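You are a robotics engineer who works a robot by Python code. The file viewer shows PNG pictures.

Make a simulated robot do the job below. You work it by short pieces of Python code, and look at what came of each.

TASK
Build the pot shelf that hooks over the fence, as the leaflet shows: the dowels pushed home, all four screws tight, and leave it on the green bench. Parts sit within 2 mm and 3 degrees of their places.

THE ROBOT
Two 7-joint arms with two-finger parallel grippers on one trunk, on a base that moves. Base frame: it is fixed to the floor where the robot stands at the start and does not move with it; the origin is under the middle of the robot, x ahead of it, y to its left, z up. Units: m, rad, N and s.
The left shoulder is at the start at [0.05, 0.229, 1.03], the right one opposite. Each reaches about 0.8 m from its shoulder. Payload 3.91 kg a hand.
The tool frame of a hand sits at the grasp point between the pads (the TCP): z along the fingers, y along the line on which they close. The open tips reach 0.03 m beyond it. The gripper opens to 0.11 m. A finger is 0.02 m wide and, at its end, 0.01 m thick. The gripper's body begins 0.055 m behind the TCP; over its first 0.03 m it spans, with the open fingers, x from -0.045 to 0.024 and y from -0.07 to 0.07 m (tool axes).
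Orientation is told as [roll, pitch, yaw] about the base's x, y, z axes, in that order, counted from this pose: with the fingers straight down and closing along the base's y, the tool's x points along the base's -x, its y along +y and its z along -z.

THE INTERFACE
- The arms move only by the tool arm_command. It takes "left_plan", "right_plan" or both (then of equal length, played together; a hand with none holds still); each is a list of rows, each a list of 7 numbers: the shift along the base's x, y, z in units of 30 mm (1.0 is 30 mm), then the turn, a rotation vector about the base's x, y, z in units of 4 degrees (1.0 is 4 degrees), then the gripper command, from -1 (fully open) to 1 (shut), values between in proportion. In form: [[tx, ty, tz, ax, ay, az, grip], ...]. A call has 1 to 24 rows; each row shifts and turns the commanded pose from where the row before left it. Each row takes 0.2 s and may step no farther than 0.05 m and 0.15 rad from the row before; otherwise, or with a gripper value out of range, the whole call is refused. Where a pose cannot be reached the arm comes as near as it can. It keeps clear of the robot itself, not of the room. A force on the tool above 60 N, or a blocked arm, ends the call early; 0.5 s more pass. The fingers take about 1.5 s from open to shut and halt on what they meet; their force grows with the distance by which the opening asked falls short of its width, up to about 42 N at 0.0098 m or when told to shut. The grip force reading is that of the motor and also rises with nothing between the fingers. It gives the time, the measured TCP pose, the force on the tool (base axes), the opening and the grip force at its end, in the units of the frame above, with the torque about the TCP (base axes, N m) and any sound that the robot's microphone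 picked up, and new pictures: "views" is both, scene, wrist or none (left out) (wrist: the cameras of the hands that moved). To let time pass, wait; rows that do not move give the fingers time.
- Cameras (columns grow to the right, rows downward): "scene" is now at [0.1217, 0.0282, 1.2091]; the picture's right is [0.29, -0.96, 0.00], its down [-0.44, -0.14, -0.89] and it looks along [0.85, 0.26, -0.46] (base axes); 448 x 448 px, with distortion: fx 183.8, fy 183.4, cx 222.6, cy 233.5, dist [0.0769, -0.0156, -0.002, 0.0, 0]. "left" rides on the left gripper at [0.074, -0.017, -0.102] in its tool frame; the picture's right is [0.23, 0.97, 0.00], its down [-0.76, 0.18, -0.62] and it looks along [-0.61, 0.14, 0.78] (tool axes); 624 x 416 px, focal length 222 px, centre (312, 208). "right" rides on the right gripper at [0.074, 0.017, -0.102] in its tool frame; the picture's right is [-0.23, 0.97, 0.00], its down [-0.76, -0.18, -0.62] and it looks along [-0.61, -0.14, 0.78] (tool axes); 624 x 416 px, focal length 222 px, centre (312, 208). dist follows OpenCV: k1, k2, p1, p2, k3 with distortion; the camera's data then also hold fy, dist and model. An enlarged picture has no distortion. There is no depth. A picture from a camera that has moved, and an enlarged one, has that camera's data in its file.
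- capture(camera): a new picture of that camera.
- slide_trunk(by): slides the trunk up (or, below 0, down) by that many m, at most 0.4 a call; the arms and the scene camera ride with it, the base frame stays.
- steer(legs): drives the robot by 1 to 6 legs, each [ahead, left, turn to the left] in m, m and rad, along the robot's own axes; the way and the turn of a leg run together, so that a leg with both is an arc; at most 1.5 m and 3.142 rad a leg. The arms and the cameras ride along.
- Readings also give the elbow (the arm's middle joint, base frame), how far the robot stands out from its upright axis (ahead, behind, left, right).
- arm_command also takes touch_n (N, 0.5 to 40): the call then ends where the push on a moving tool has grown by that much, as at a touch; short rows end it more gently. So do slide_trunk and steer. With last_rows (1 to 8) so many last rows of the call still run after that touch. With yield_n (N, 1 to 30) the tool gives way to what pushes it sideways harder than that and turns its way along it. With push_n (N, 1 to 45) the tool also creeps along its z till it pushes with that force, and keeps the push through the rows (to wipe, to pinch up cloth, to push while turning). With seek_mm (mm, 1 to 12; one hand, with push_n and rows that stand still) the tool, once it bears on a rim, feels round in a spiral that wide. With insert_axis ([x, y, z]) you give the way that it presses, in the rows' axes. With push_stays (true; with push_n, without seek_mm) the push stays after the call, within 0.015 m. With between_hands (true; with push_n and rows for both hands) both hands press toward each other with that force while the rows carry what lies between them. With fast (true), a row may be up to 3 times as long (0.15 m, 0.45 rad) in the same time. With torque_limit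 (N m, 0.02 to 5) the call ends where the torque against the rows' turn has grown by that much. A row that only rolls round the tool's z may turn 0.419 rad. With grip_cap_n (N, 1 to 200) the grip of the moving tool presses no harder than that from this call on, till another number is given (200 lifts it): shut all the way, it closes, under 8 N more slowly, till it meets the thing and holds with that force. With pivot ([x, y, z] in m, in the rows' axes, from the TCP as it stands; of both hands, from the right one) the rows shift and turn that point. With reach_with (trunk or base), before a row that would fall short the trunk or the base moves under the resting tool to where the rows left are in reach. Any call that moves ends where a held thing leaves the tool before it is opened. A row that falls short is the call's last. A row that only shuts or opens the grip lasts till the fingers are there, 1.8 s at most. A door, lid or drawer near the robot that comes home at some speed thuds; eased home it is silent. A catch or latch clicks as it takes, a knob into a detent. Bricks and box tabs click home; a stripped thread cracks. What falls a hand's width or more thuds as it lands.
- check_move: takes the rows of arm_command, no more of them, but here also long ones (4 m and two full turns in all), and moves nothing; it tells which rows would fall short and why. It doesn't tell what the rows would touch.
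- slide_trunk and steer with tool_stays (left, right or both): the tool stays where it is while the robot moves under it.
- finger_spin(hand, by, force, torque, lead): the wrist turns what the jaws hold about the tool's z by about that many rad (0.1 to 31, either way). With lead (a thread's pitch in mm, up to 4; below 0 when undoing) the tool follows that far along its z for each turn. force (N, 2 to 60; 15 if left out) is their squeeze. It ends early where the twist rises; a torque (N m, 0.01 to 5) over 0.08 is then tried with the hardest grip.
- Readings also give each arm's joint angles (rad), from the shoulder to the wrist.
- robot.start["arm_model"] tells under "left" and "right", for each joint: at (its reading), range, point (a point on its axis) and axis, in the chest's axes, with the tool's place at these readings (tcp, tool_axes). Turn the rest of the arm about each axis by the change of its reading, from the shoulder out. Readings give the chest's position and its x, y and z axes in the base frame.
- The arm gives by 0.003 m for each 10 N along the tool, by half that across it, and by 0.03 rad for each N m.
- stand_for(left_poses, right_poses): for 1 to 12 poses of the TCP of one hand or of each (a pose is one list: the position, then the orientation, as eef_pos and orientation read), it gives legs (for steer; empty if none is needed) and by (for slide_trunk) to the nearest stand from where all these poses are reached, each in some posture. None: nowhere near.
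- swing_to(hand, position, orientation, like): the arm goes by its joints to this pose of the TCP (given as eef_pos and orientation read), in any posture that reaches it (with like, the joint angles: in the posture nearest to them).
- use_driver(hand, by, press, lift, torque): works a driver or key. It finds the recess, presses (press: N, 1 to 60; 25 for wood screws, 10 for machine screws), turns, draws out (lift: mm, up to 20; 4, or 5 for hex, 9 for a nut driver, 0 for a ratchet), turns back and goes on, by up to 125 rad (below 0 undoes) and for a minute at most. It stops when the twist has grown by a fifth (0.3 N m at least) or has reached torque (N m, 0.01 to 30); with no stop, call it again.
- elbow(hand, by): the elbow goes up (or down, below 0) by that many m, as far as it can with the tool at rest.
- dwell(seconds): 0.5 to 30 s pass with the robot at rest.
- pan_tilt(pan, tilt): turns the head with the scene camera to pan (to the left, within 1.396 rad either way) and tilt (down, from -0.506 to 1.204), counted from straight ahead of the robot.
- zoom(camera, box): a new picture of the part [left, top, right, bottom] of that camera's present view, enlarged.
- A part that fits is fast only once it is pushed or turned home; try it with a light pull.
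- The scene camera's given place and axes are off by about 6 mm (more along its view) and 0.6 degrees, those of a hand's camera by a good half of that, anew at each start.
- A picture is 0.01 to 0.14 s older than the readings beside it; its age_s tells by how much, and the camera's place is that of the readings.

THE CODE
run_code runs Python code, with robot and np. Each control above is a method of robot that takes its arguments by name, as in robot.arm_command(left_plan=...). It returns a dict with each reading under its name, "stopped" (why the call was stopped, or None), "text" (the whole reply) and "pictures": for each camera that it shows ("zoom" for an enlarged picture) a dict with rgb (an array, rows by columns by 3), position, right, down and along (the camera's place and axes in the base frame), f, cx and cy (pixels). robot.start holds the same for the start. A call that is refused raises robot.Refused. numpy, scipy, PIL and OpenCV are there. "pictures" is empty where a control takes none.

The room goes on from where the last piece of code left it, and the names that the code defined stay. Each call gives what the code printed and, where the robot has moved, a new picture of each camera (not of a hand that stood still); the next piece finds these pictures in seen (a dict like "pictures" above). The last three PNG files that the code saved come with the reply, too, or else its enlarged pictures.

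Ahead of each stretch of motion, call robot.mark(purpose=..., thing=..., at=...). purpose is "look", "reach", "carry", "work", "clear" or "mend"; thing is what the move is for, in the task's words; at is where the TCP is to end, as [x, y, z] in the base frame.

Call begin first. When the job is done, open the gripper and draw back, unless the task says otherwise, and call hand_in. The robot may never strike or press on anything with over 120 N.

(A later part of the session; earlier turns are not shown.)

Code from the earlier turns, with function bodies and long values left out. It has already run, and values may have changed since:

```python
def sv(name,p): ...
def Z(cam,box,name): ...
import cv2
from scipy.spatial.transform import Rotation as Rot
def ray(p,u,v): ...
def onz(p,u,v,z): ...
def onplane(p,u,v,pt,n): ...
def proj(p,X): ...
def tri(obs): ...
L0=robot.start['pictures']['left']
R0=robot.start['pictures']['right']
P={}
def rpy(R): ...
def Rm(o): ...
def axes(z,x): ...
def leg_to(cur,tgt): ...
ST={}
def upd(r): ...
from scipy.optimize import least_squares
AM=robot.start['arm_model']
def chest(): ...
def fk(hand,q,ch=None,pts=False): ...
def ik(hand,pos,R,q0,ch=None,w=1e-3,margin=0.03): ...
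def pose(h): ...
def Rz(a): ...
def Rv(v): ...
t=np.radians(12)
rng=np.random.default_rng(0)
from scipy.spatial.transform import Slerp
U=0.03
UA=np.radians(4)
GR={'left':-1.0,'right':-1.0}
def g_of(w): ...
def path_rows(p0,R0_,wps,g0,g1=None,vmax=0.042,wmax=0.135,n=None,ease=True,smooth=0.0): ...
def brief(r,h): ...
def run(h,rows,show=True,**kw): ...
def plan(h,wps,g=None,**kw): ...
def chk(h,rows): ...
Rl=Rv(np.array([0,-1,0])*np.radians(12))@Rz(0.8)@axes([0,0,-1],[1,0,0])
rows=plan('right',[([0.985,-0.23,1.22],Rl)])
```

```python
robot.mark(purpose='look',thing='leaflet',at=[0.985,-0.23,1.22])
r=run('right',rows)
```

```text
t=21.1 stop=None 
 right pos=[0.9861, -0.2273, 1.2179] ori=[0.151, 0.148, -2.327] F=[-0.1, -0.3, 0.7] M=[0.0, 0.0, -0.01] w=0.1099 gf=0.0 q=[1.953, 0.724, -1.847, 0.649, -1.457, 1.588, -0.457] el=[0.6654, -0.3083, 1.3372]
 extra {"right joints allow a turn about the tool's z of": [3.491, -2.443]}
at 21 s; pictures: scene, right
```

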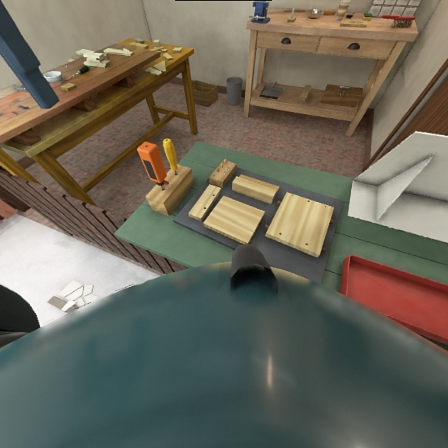

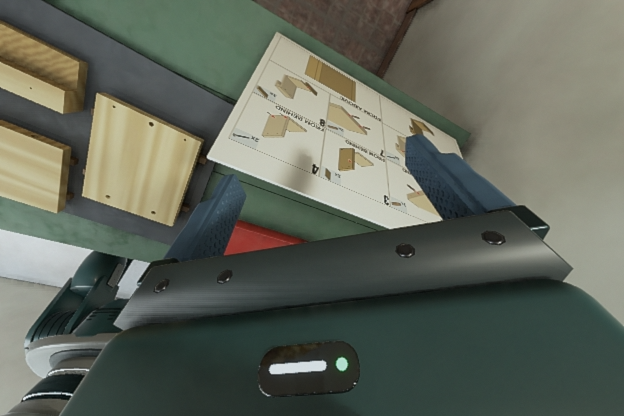

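```python
P['R9']=seen['right'];p=P['R9']
BL=onz(p,278,32,0.85);print('bottom corner',BL)
ey=np.array([np.sin(0.135),-np.cos(0.135),0]);ex=np.array([np.cos(0.135),np.sin(0.135),0])
TL=onplane(p,207,156,BL,ey);print('top corner',TL,np.linalg.norm(TL-BL))
up=(TL-BL)/np.linalg.norm(TL-BL)
def mosaic(cam,p,O,a,b,W,H,ppm,tile=104):
    """picture of the plane O+a*s+b*t from enlarged pictures"""
    s,t=np.meshgrid(np.arange(int(W*ppm))/ppm,np.arange(int(H*ppm))/ppm)
    X=O+s[...,None]*a+t[...,None]*b;Xf=X.reshape(-1,3)
    uv=proj(p,Xf);Hh,Ww=p['rgb'].shape[:2];th=int(tile*Hh/Ww)
    out=np.zeros(X.shape,np.uint8);done=np.zeros(X.shape[:2],bool)
    u0,v0=np.maximum(uv.min(0),0).astype(int);u1,v1=np.minimum(uv.max(0),[Ww,Hh]).astype(int)
    for v in range(v0,v1,th-6):
        for u in range(u0,u1,tile-6):
            uu=min(u,Ww-tile);vv=min(v,Hh-th)
            m=(uv[:,0]>=uu)&(uv[:,0]<uu+tile)&(uv[:,1]>=vv)&(uv[:,1]<vv+th)&~done.ravel()
            if m.sum()<5: continue
            z=robot.zoom(camera=cam,box=[int(uu),int(vv),int(uu+tile),int(vv+th)])['pictures']['zoom']
            q=proj(z,Xf).reshape(X.shape[0],X.shape[1],2).astype(np.float32)
            ok=(q[...,0]>2)&(q[...,0]<z['rgb'].shape[1]-3)&(q[...,1]>2)&(q[...,1]<z['rgb'].shape[0]-3)&~done
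            im=cv2.remap(z['rgb'],q[...,0],q[...,1],cv2.INTER_CUBIC)
            out[ok]=im[ok];done|=ok
    return out
O=TL+ey*0.44+up*0.01
LF1=mosaic('right',p,O,-ey,-up,0.46,0.32,3500);sv('leaf1',LF1)
```

```text
bottom corner [ 1.0965 -0.1374  0.85  ]
top corner [ 0.9496 -0.1574  1.1396] 0.32532640251377254
at 21 s; pictures: leaf1.png
```

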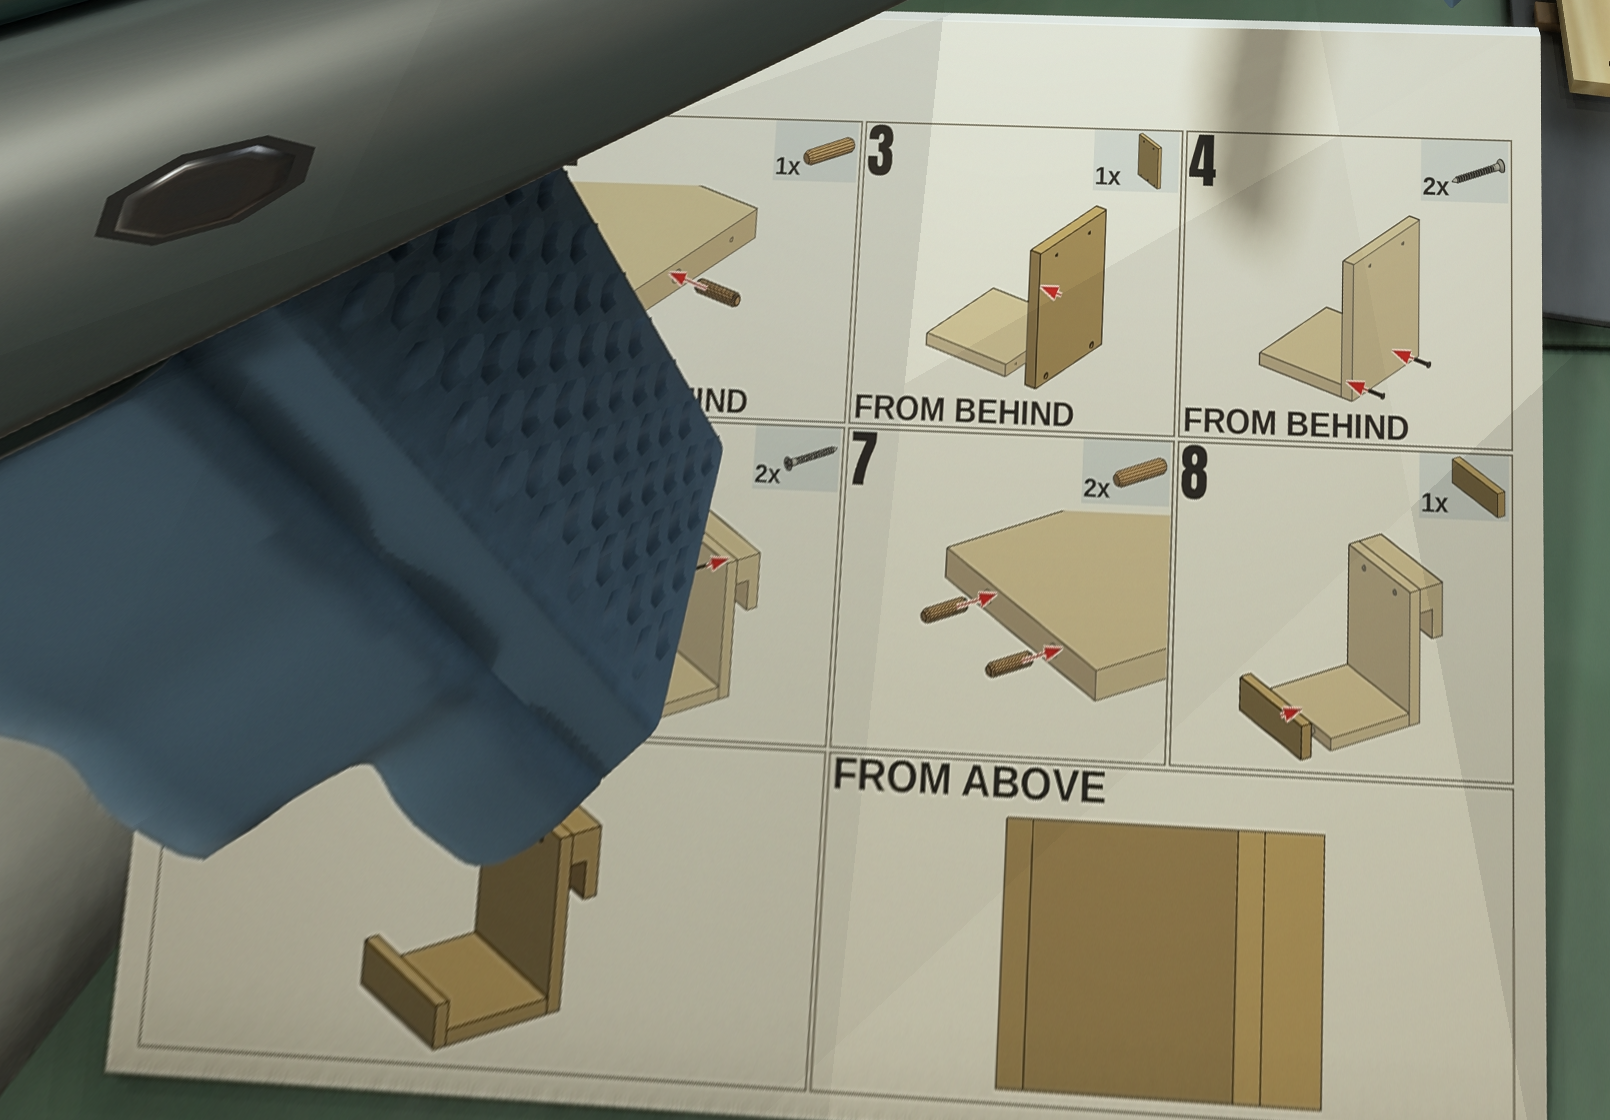

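```python
CAM={}
for h,k in(('right','R9'),('left','L8')):
    pp,R=pose(h);c=P[k]
    CAM[h]=dict(position=R.T@(c['position']-pp),right=R.T@c['right'],down=R.T@c['down'],along=R.T@c['along'])
    print(h,CAM[h])
def camat(h,pos,R):
    c=CAM[h];return dict(position=np.array(pos)+R@c['position'],right=R@c['right'],down=R@c['down'],along=R@c['along'],f=222.,cx=312.,cy=208.)
cor=np.array([TL+ey*0.2,TL+ey*0.42,BL+ey*0.42,BL+ey*0.2,TL+ey*0.42-up*0.15])
for yaw,tx,ty,pos in [(0.8,0,12,[0.985,-0.23,1.22]),(0.2,0,8,[0.985,-0.28,1.22]),(0.2,-20,8,[0.985,-0.32,1.24]),(0.6,-25,10,[0.985,-0.33,1.24]),(0.8,-28,12,[0.99,-0.33,1.25])]:
    Rl=Rv(np.array([1,0,0])*np.radians(tx))@Rv(np.array([0,-1,0])*np.radians(ty))@Rz(yaw)@axes([0,0,-1],[1,0,0])
    c=camat('right',pos,Rl);q,e,er=ik('right',np.array(pos),Rl,ST['right_joint angles'])
    print(yaw,tx,Rl[:,2],c['position'],proj(c,cor).round().tolist(),e,fk('right',q,pts=True)[2][3])
```

```text
right {'position': array([ 0.0729,  0.0175, -0.1019]), 'right': array([-0.2287,  0.9735,  0.    ]), 'down': array([-0.7618, -0.1789, -0.6226]), 'along': array([-0.6061, -0.1424,  0.7825])}
left {'position': array([ 0.0729, -0.0169, -0.1015]), 'right': array([0.2269, 0.9739, 0.003 ]), 'down': array([-0.7609,  0.1793, -0.6236]), 'along': array([-0.6079,  0.1392,  0.7816])}
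0.8 0 [ 0.2079  0.     -0.9781] [ 1.0257 -0.1899  1.3329] [[396.0, 223.0], [524.0, 271.0], [454.0, 131.0], [373.0, 85.0], [483.0, 189.0]] 1.252665515211127e-07 [ 0.6648 -0.3129  1.3372]
0.2 0 [ 0.1392  0.     -0.9903] [ 1.045  -0.2826  1.3313] [[397.0, 163.0], [674.0, 120.0], [481.0, -7.0], [343.0, 22.0], [553.0, 40.0]] 1.3287198858012054e-06 [ 0.6679 -0.3027  1.3347]
0.2 -20 [ 0.1392 -0.3387 -0.9305] [ 1.045  -0.2844  1.3455] [[311.0, 157.0], [481.0, 109.0], [355.0, 10.0], [241.0, 26.0], [409.0, 52.0]] 2.784176018318581e-06 [ 0.6683 -0.2853  1.3443]
0.6 -25 [ 0.1736 -0.4162 -0.8925] [ 1.0362 -0.2582  1.3307] [[283.0, 153.0], [422.0, 163.0], [345.0, 36.0], [232.0, -12.0], [380.0, 94.0]] 9.72395342724952e-07 [ 0.663  -0.3062  1.3477]
0.8 -28 [ 0.2079 -0.4592 -0.8637] [ 1.0307 -0.2416  1.3308] [[267.0, 148.0], [387.0, 178.0], [332.0, 47.0], [229.0, -30.0], [358.0, 109.0]] 2.3916761312961873e-06 [ 0.6625 -0.3025  1.3516]
at 21 s; pictures: none, as the robot has not moved
```

```python
Rl=Rv(np.array([1,0,0])*np.radians(-20))@Rv(np.array([0,-1,0])*np.radians(8))@Rz(0.25)@axes([0,0,-1],[1,0,0])
robot.mark(purpose='look',thing='leaflet',at=[0.985,-0.32,1.24])
r=run('right',plan('right',[([0.985,-0.32,1.24],Rl)]))
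p=P['R10']=robot.capture(camera='right')['pictures']['right']
O=TL+ey*0.47+up*0.01
LF2=mosaic('right',p,O,-ey,-up,0.30,0.35,4000);sv('leaf2',LF2)
```

```text
t=22.7 stop=None 
 right pos=[0.9831, -0.3215, 1.2421] ori=[0.376, 0.042, -2.86] F=[0.4, -0.1, -0.3] M=[0.01, 0.02, 0.02] w=0.1099 gf=0.1 q=[1.979, 0.642, -2.0, 0.401, -1.655, 1.707, -0.169] el=[0.6663, -0.2887, 1.3446]
 extra {"right joints allow a turn about the tool's z of": [3.142, -2.793]}
at 23 s; pictures: scene, right, leaf2.png
```

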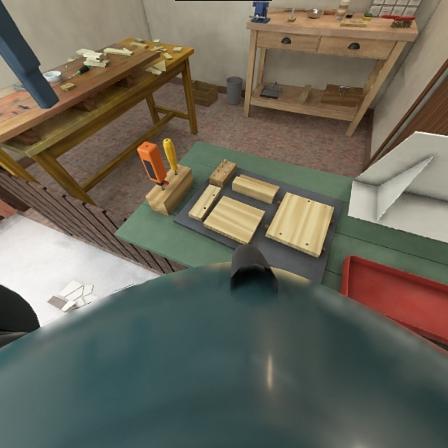

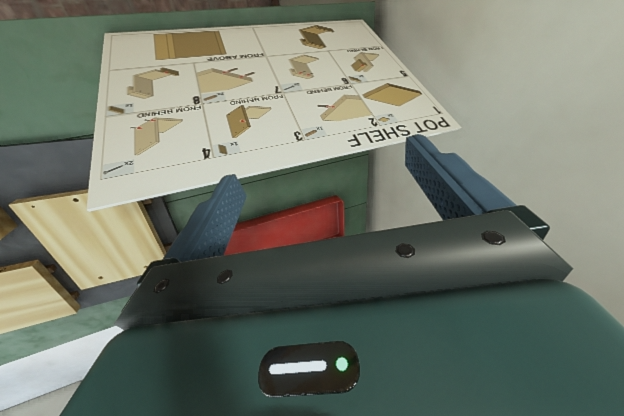

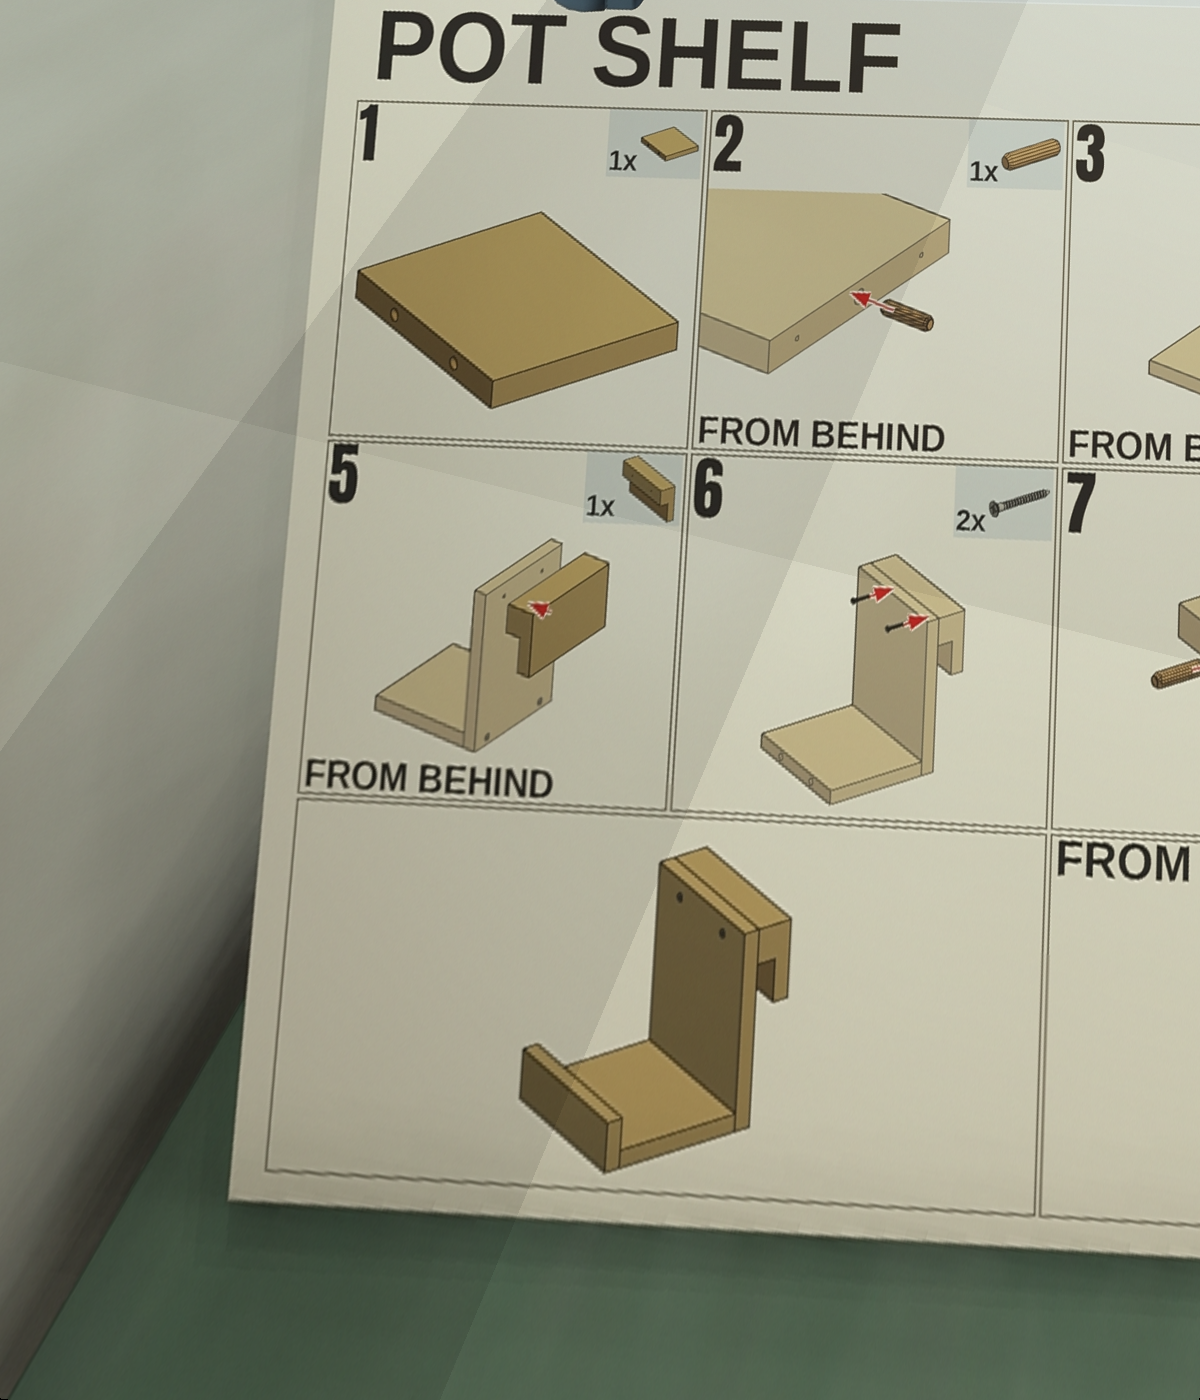

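```python
a,b,c=P['R8a'],P['S8a'],P['L8a']
pts=dict(
 K_nr=[(a,86,100),(b,386,337),(c,62,24)],
 K_nl=[(a,276,133),(b,248,281),(c,241,126)],
 K_fl=[(a,249,325),(b,302,175),(c,215,255)],
 K_fr=[(a,97,304),(b,421,212),(c,66,186)],
 K_c1=[(a,134,132),(b,354,309),(c,110,68)],
 K_c2=[(a,227,148),(b,288,282),(c,197,118)],
 K_d=[(a,173,307),(b,358,198),(c,144,218)],
 K_s1=[(a,120,299),(b,401,213),(c,91,193)],
 K_s2=[(a,226,314),(b,318,185),(c,193,241)],
 B_nr=[(a,330,67),(b,203,305),(c,286,100)],
 B_nl=[(a,517,103),(b,86,254),(c,421,187)],
 B_fl=[(a,461,253),(b,139,183)],
 B_fr=[(a,301,227),(b,247,223),(c,260,201)],
 L_nr=[(a,526,131),(b,79,241),(c,438,206)],
 L_nl=[(a,582,137),(b,47,230),(c,473,224)],
 L_fl=[(a,522,294),(b,103,153),(c,431,312)],
 L_fr=[(a,477,290),(b,133,163)],
 L_h1=[(a,520,182),(b,90,215),(c,431,238)],
 L_h2=[(a,496,250),(b,114,183)],
 H_p1=[(a,322,314),(b,245,166),(c,272,269)],
 H_p2=[(a,397,324),(b,193,149)],
)
T={}
for k,v in pts.items():
    T[k],e=tri(v);print(k,T[k],e)
for x,y in[('K_nr','K_nl'),('K_nr','K_fr'),('K_nl','K_fl'),('K_c1','K_c2'),('K_s1','K_s2'),('B_nr','B_nl'),('B_nr','B_fr'),('L_nr','L_nl'),('L_nl','L_fl'),('L_h1','L_h2'),('H_p1','H_p2')]: print(x,y,np.linalg.norm(T[x]-T[y]))
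```

```text
K_nr [ 0.665  -0.1096  0.9029] [0.0053, 0.0046, 0.0065]
K_nl [0.6558 0.0499 0.9015] [0.004, 0.0042, 0.006]
K_fl [0.8594 0.0589 0.8974] [0.0033, 0.0036, 0.0041]
K_fr [ 0.8618 -0.0978  0.9072] [0.0033, 0.0029, 0.0027]
K_c1 [ 0.6815 -0.0693  0.9026] [0.0043, 0.0037, 0.0051]
K_c2 [0.678  0.0097 0.9017] [0.0047, 0.0046, 0.0056]
K_d [ 0.8527 -0.0214  0.9015] [0.0036, 0.003, 0.0049]
K_s1 [ 0.8555 -0.0767  0.9014] [0.0044, 0.0036, 0.0051]
K_s2 [0.8497 0.0331 0.9005] [0.0038, 0.0038, 0.0054]
B_nr [0.5963 0.0816 0.9033] [0.0053, 0.0052, 0.0062]
B_nl [0.5877 0.2376 0.9064] [0.0055, 0.0073, 0.0081]
B_fl [0.7306 0.2501 0.8901] [0.0044, 0.0044]
B_fr [0.7356 0.0886 0.9017] [0.0043, 0.0044, 0.0048]
L_nr [0.6096 0.2646 0.8864] [0.0035, 0.0048, 0.0054]
L_nl [0.6028 0.3126 0.887 ] [0.005, 0.0063, 0.005]
L_fl [0.7659 0.333  0.8859] [0.0053, 0.0079, 0.0078]
L_fr [0.7764 0.2896 0.8718] [0.0056, 0.0056]
L_h1 [0.6531 0.2776 0.8888] [0.0044, 0.0063, 0.0067]
L_h2 [0.7283 0.2916 0.8702] [0.0048, 0.0048]
H_p1 [0.8191 0.1301 0.9121] [0.0029, 0.0036, 0.0043]
H_p2 [0.819  0.2116 0.9014] [0.0034, 0.0034]
K_nr K_nl 0.15972628258171714
K_nr K_fr 0.19719569877055387
K_nl K_fl 0.20380386951190685
K_c1 K_c2 0.07905654521566619
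K_s1 K_s2 0.10995179052505884
B_nr B_nl 0.1562835030829081
B_nr B_fr 0.13949151650941266
L_nr L_nl 0.04857227110530344
L_nl L_fl 0.1644160478878082
L_h1 L_h2 0.07878179045085
H_p1 H_p2 0.08227243130362372
at 23 s; pictures: none, as the robot has not moved
```

```python
P['R10a']=Z('right',[0,180,180,340],'z1')
P['L8b']=Z('left',[180,130,320,250],'z2')
P['S8b']=Z('scene',[130,130,215,215],'z3')
```

```text
at 23 s; pictures: z1.png, z2.png, z3.png
```

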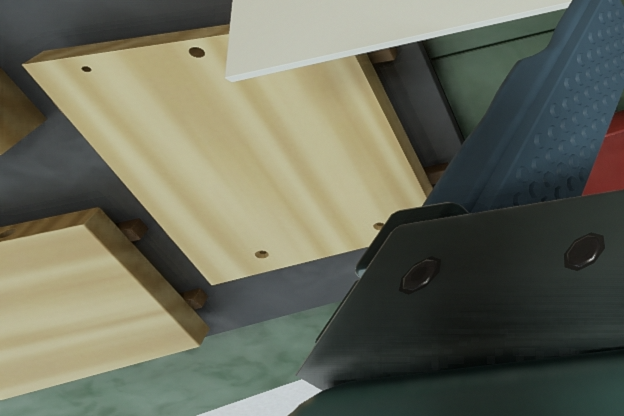

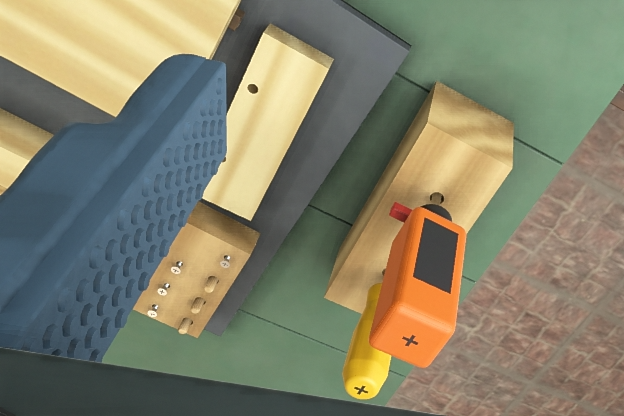

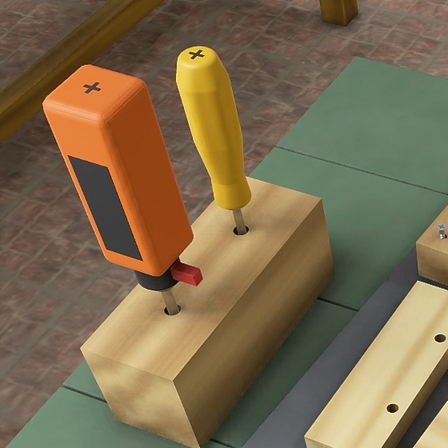

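```python
P['S8c']=Z('scene',[205,145,285,225],'z1')
P['S8d']=Z('scene',[185,175,270,260],'z2')
P['S8e']=Z('scene',[258,180,343,265],'z3')
```

```text
at 23 s; pictures: z1.png, z2.png, z3.png
```

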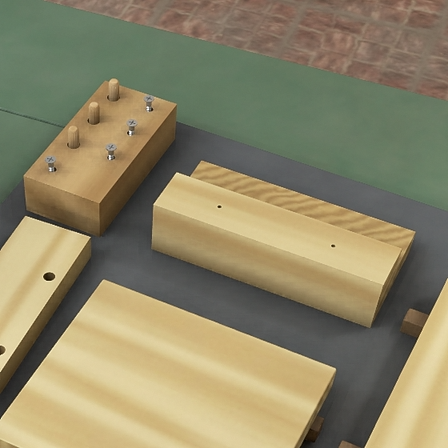

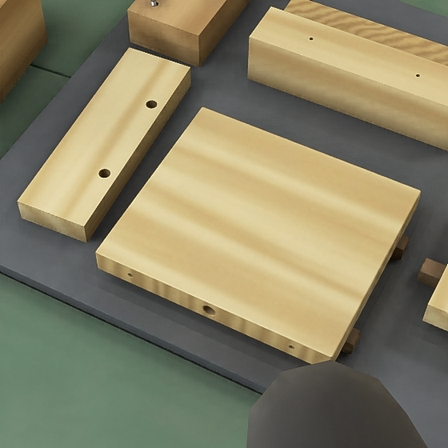

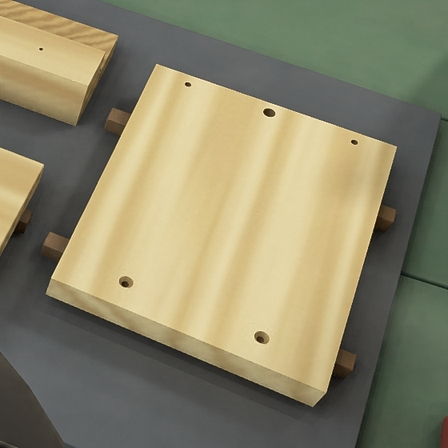

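```python
def camname(k): return {'S':'scene','L':'left','R':'right'}[k[0]]
import re
def grp(k): return re.match(r'[SLR]\d+',k).group(0)
CORR={c:np.zeros(6) for c in('scene','left','right')}
def corr(p,d):
    C=np.stack([p['right'],p['down'],p['along']],1)
    u,_,vt=np.linalg.svd(C);C=u@vt
    C2=C@Rv(d[3:]);q=dict(p);q['position']=np.array(p['position'])+C@d[:3];q['right'],q['down'],q['along']=C2.T
    return q
def PC(k): return corr(P[k],CORR[camname(k)])
def blob(k,u,v,rad=9):
    im=P[k]['rgb'].astype(float).mean(2);u0,v0=int(round(u)),int(round(v))
    w=im[v0-rad:v0+rad+1,u0-rad:u0+rad+1];bg=np.median(np.r_[w[0],w[-1],w[:,0],w[:,-1]]);th=bg-0.35*(bg-w.min())
    m=(w<th).astype(np.uint8);n,lab=cv2.connectedComponents(m)
    iy,ix=np.unravel_index(np.argmin(cv2.GaussianBlur(w,(3,3),0)),w.shape);m=(lab==lab[iy,ix]).astype(np.uint8)
    cs,_=cv2.findContours(m,cv2.RETR_EXTERNAL,cv2.CHAIN_APPROX_NONE);m2=np.zeros_like(m);cv2.fillPoly(m2,[cv2.convexHull(cs[0])],1)
    ys,xs=np.nonzero(m2);return (u0-rad+xs.mean(),v0-rad+ys.mean())
OBS={
 'K_d':[('R8a',173,307),('S8e',269,113),('L8a',144,218),('R10a',197,52),('S6c',216,118)],
 'K_s1':[('R8a',120,299),('S8e',354,142),('L8a',91,193),('S6c',290,119)],
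 'K_s2':[('R8a',226,314),('S8e',188,84),('L8a',193,241),('R10a',86,69)],
 'K_c1':[('R8a',134,132),('S8e',261,338),('L8a',110,68),('S6c',291,234)],
 'K_c2':[('R8a',227,148),('S8e',126,282),('L8a',197,118),('R10a',262,254),('S6c',164,233)],
 'L_h1':[('R8a',520,182),('S8d',104,173),('L8b',252,89),('S6b',139,250)],
 'L_h2':[('R8a',496,250),('S8d',151,104),('S6b',156,207)],
 'H_p1':[('R8a',322,314),('S8c',333,245),('L8a',272,269),('S6b',358,131)],
 'H_p2':[('R8a',397,324),('S8c',219,206),('S6b',267,131)],
 'B_d':[('S8d',209,310),('S6b',271,294)],
 'B_p1':[('S8d',291,347),('S6b',349,295)],
 'B_p2':[('S8d',130,274),('S6b',195,293)],
}
for k in OBS:
    OBS[k]=[(a,)+blob(a,u,v,5 if k in('H_p1','H_p2','B_p1','B_p2','K_s1','K_s2') else 10) for a,u,v in OBS[k]]
    print(k,[(a,round(u,1),round(v,1)) for a,u,v in OBS[k]])
def crop(k,box,s=3,name='c',marks=None):
    l,t,r_,b=box;im=P[k]['rgb'][t:b,l:r_];im=cv2.resize(im,None,fx=s,fy=s,interpolation=cv2.INTER_CUBIC).copy()
    step=10 if s>=5 else 20 if s>=3 else 50
    for u in range((l//step+1)*step,r_,step):
        x=int((u-l+0.5)*s);cv2.line(im,(x,0),(x,6),(255,0,0),1);cv2.putText(im,str(u),(x-12,17),0,0.38,(255,0,0),1)
    for v in range((t//step+1)*step,b,step):
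        y=int((v-t+0.5)*s);cv2.line(im,(0,y),(6,y),(255,0,0),1);cv2.putText(im,str(v),(8,y+4),0,0.38,(255,0,0),1)
    if marks is not None:
        for u,v in marks: cv2.drawMarker(im,(int((u-l+0.5)*s),int((v-t+0.5)*s)),(255,0,255),cv2.MARKER_CROSS,9,1)
    if name: sv(name,im)
    return im
crop('R8a',(60,40,624,416),2,'z1');crop('L8a',(40,0,560,416),2,'z2')
```

```text
K_d [('R8a', np.float64(173.0), np.float64(306.5)), ('S8e', np.float64(268.5), np.float64(112.2)), ('L8a', np.float64(143.7), np.float64(218.0)), ('R10a', np.float64(196.5), np.float64(51.9)), ('S6c', np.float64(215.4), np.float64(118.4))]
K_s1 [('R8a', np.float64(119.3), np.float64(298.7)), ('S8e', np.float64(354.0), np.float64(141.9)), ('L8a', np.float64(87.3), np.float64(197.6)), ('S6c', np.float64(290.0), np.float64(118.5))]
K_s2 [('R8a', np.float64(225.7), np.float64(314.1)), ('S8e', np.float64(187.5), np.float64(83.9)), ('L8a', np.float64(189.3), np.float64(245.6)), ('R10a', np.float64(85.9), np.float64(68.6))]
K_c1 [('R8a', np.float64(133.9), np.float64(131.1)), ('S8e', np.float64(261.2), np.float64(337.1)), ('L8a', np.float64(109.7), np.float64(68.0)), ('S6c', np.float64(290.8), np.float64(233.9))]
K_c2 [('R8a', np.float64(227.2), np.float64(147.8)), ('S8e', np.float64(125.5), np.float64(281.4)), ('L8a', np.float64(197.3), np.float64(118.3)), ('R10a', np.float64(261.1), np.float64(254.0)), ('S6c', np.float64(163.4), np.float64(232.4))]
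L_h1 [('R8a', np.float64(520.4), np.float64(181.3)), ('S8d', np.float64(104.1), np.float64(173.0)), ('L8b', np.float64(252.2), np.float64(88.3)), ('S6b', np.float64(139.1), np.float64(250.2))]
L_h2 [('R8a', np.float64(496.1), np.float64(249.4)), ('S8d', np.float64(151.1), np.float64(103.9)), ('S6b', np.float64(156.4), np.float64(207.1))]
H_p1 [('R8a', np.float64(321.8), np.float64(313.4)), ('S8c', np.float64(332.5), np.float64(245.5)), ('L8a', np.float64(271.3), np.float64(269.7)), ('S6b', np.float64(357.5), np.float64(130.5))]
H_p2 [('R8a', np.float64(397.0), np.float64(323.8)), ('S8c', np.float64(219.0), np.float64(206.3)), ('S6b', np.float64(265.2), np.float64(130.4))]
B_d [('S8d', np.float64(208.0), np.float64(309.4)), ('S6b', np.float64(271.2), np.float64(293.6))]
B_p1 [('S8d', np.float64(291.0), np.float64(346.5)), ('S6b', np.float64(348.2), np.float64(295.0))]
B_p2 [('S8d', np.float64(129.2), np.float64(274.1)), ('S6b', np.float64(195.0), np.float64(292.8))]
at 23 s; pictures: z1.png, z2.png
```

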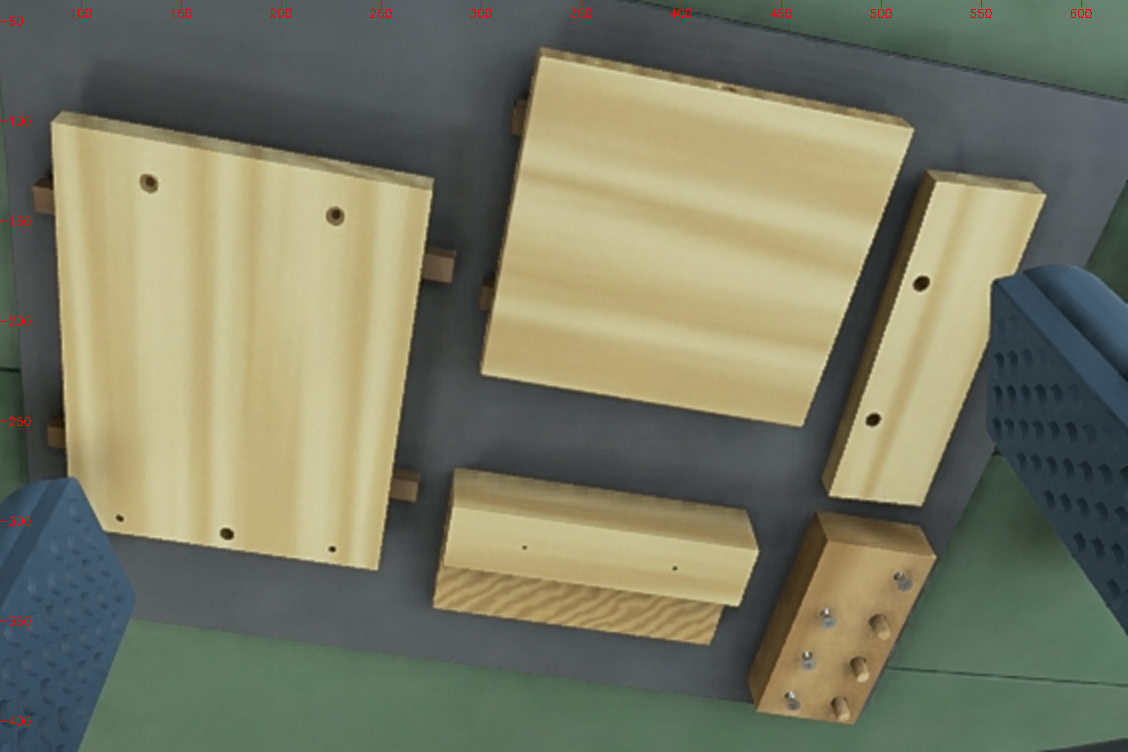

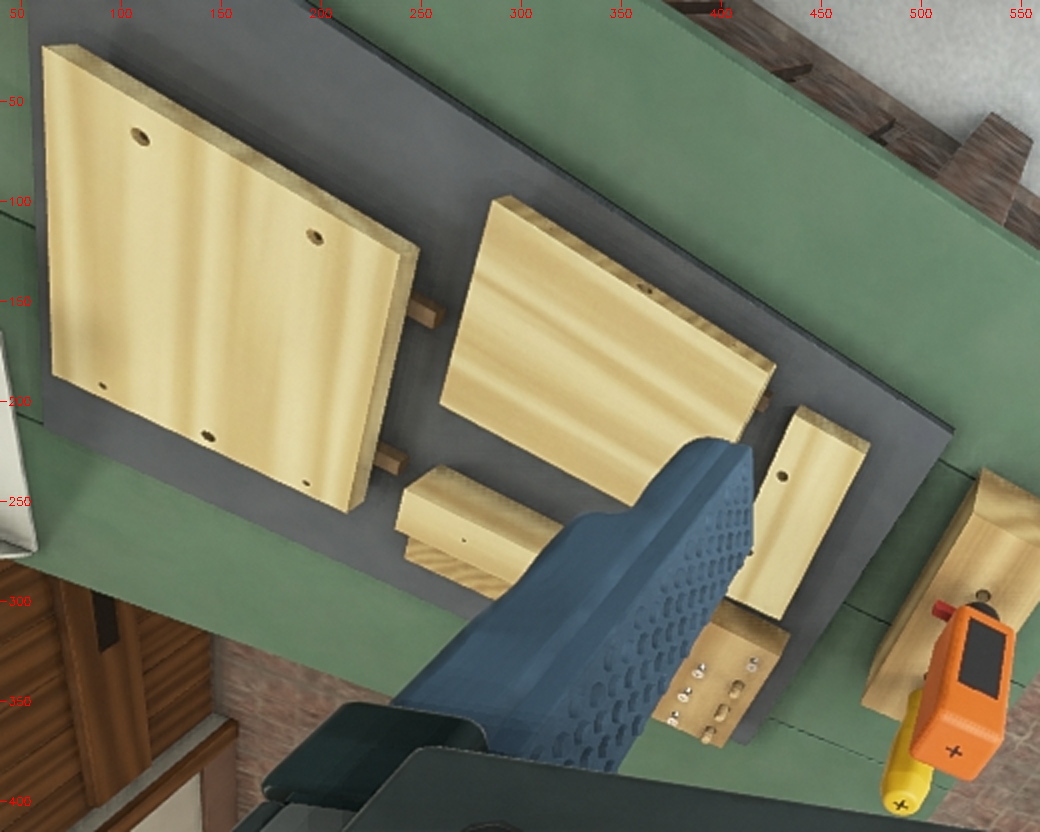

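```python
def rep(k,a,u,v): OBS[k]=[o for o in OBS.get(k,[]) if o[0]!=a]+[(a,u,v)]
rep('K_s1','L8a',90.8,192.4);rep('K_s2','L8a',192.6,241);rep('H_p2','S6b',266.5,130.5)
OBS.update({
'K_nr':[('R8a',85.8,101.2),('L8a',61.3,23.2),('S8e',327,392.5),('S6c',358,249)],
'K_nl':[('R8a',275.3,134.7),('L8a',239.8,128.2),('S8e',50,279),('R10a',213,285),('S6c',99.5,246)],
'K_fl':[('R8a',248.8,324.8),('L8a',213.8,256.2),('S8e',156,64),('R10a',22,64),('S6c',106,113)],
'K_fr':[('L8a',65.8,186.8),('S8e',396,147),('S6c',324,114)],
'B_nr':[('R8a',329.3,67.2),('L8a',285.8,99.8),('S6b',387,285),('R10a',200,346)],
'B_nl':[('R8a',516.3,104.2),('L8a',423.3,186.2),('S8d',96,252),('S6b',159,282)],
'B_fl':[('R8a',461.2,252.8),('S8d',202,107.5),('S6b',199,189.5)],
'B_fr':[('R8a',300.3,226.8),('L8a',259.8,201.2),('S8d',420.5,190),('S6b',396,192),('R10a',83,225)],
'D_top':[('L8b',410,341),('S8b',92,88),('S6d',83,27)],
'Y_top':[('L8b',361,390),('S8b',196.5,54.5),('S6d',170,63)],
'D_hole':[('L8b',437,198),('S8b',172,310),('S6d',232.5,300)],
'bench_FL':[('S8',114.5,234),('R8',530,49),('L8',353,129),('S6',31.5,176),('L0',407,184)],
'mat_NL':[('L8b',410,46),('S6b',9,335),('S8a',8,247)],
'mat_NR':[('R8',219,62),('S6c',413,371)],
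})
P['L0']=L0;P['R0']=R0
def BA(OBS,extra=None,verbose=True):
    names=list(OBS);gs=sorted({grp(o[0]) for v in OBS.values() for o in v})
    X0=np.array([tri([(PC(a),u,v) for a,u,v in OBS[n]])[0] for n in names])
    cams=['scene','left','right']
    sig={'scene':np.r_[0.004,0.004,0.006,0.008,0.008,0.008],'left':np.r_[0.002,0.002,0.004,0.005,0.005,0.005],'right':np.r_[0.002,0.002,0.004,0.005,0.005,0.005]}
    sg=np.r_[[0.0005]*3,[0.0012]*3]
    bypic={}
    for i,n in enumerate(names):
        for a,u,v in OBS[n]: bypic.setdefault(a,[]).append((i,u,v))
    def unpack(x):
        return {c:x[6*i:6*i+6] for i,c in enumerate(cams)},{g:x[18+6*i:24+6*i] for i,g in enumerate(gs)},x[18+6*len(gs):].reshape(-1,3)
    def f(x,det=False):
        c,g,X=unpack(x);res=[];D={}
        for a,l in bypic.items():
            l=np.array(l);p=corr(P[a],c[camname(a)]+g[grp(a)]);e=proj(p,X[l[:,0].astype(int)])-l[:,1:]
            res.append(e.ravel()/0.7);D[a]={names[int(i)]:ee.round(1).tolist() for i,ee in zip(l[:,0],e)}
        res+=[c[k]/sig[k] for k in cams]+[g[k]/sg for k in gs]
        if extra: res.append(extra(dict(zip(names,X))))
        return D if det else np.concatenate(res)
    x0=np.r_[np.concatenate([CORR[c] for c in cams]),np.zeros(6*len(gs)),X0.ravel()]
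    s=least_squares(f,x0,loss='soft_l1',f_scale=1.5,x_scale=1e-3,max_nfev=60)
    c,g,X=unpack(s.x);cov=np.linalg.inv(s.jac.T@s.jac);sd=np.sqrt(np.diag(cov))
    if verbose:
        for i,k in enumerate(cams): print(k,c[k]*1000,'sd',sd[6*i:6*i+6]*1000)
        for a,d in f(s.x,True).items(): print(a,{k:v for k,v in d.items() if max(abs(v[0]),abs(v[1]))>1.2})
    return c,g,dict(zip(names,X))
def ex1(X):
    zs=np.array([X[k][2] for k in X if k[0]=='K' or k in('B_nr','B_nl','B_fl','B_fr')])
    return np.r_[(zs-zs.mean())/0.0002,(X['L_h1'][2]-X['L_h2'][2])/0.0002,(X['H_p1'][2]-X['H_p2'][2])/0.0002]
c,g,X=BA(OBS,ex1)
for k,v in X.items(): print(k,v)
for x,y in[('K_nr','K_nl'),('K_fr','K_fl'),('K_nr','K_fr'),('K_nl','K_fl'),('K_c1','K_c2'),('K_s1','K_s2'),('B_nr','B_nl'),('B_fr','B_fl'),('B_nr','B_fr'),('B_nl','B_fl'),('L_h1','L_h2'),('H_p1','H_p2'),('B_p1','B_p2')]: print(x,y,round(np.linalg.norm(X[x]-X[y]),4))
```

```text
scene [ 0.0519 -0.6169 -0.8904  6.5587 -5.1124 12.9164] sd [1.7039 1.972  2.139  1.7957 2.3114 2.0541]
left [ 3.258  -1.8921 -3.7903  3.1908  2.9396  0.6507] sd [1.7259 1.8921 2.5243 3.1606 2.5055 2.1906]
right [-3.7158  1.1972  2.1695 -1.4605  1.1089 -3.2069] sd [1.5822 1.5572 2.1227 2.2759 2.455  2.2446]
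R8a {}
S8e {}
L8a {'K_nl': [0.1, -1.6]}
R10a {}
S6c {'K_fl': [1.5, -0.1]}
S8d {}
L8b {'mat_NL': [-2.3, 0.4]}
S6b {'B_nr': [-2.9, -0.5]}
S8c {}
S8b {}
S6d {'Y_top': [1.3, -0.7]}
S8 {'bench_FL': [0.3, 1.4]}
R8 {'bench_FL': [0.2, -3.6]}
L8 {'bench_FL': [-0.4, 1.4]}
S6 {'bench_FL': [2.3, 0.2]}
L0 {'bench_FL': [1.3, 6.7]}
S8a {'mat_NL': [-1.6, 0.4]}
K_d [ 0.8532 -0.0223  0.9001]
K_s1 [ 0.8556 -0.0776  0.9002]
K_s2 [0.8507 0.0327 0.9002]
K_c1 [ 0.6819 -0.0706  0.9002]
K_c2 [0.6784 0.0096 0.9002]
L_h1 [0.6525 0.2776 0.8893]
L_h2 [0.7221 0.2848 0.8892]
H_p1 [0.8201 0.1295 0.9109]
H_p2 [0.8157 0.209  0.9109]
B_d [0.5927 0.1612 0.8928]
B_p1 [0.5954 0.1062 0.8924]
B_p2 [0.5904 0.2162 0.8926]
K_nr [ 0.6662 -0.1115  0.9001]
K_nl [0.6578 0.0485 0.9002]
K_fl [0.8582 0.0584 0.9001]
K_fr [ 0.8652 -0.1022  0.9002]
B_nr [0.5966 0.0806 0.9001]
B_nl [0.5893 0.2398 0.9001]
B_fl [0.7283 0.2472 0.9002]
B_fr [0.7361 0.0878 0.9002]
D_top [0.6237 0.4256 1.0851]
Y_top [0.711  0.4393 1.054 ]
D_hole [0.6226 0.4272 0.9288]
bench_FL [0.4184 0.4808 0.8613]
mat_NL [0.5603 0.3516 0.8727]
mat_NR [ 0.5886 -0.1444  0.8694]
K_nr K_nl 0.1602
K_fr K_fl 0.1607
K_nr K_fr 0.1992
K_nl K_fl 0.2006
K_c1 K_c2 0.0803
K_s1 K_s2 0.1104
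B_nr B_nl 0.1594
B_fr B_fl 0.1596
B_nr B_fr 0.1396
B_nl B_fl 0.1392
L_h1 L_h2 0.07
H_p1 H_p2 0.0797
B_p1 B_p2 0.1101
at 23 s; pictures: none, as the robot has not moved
```

```python
CORR.update(c)
crop('S6b',(0,170,448,370),3,'z1');crop('S6c',(0,90,448,400),3,'z2');crop('S8e',(0,40,448,420),3,'z3')
```

```text
at 23 s; pictures: z1.png, z2.png, z3.png
```

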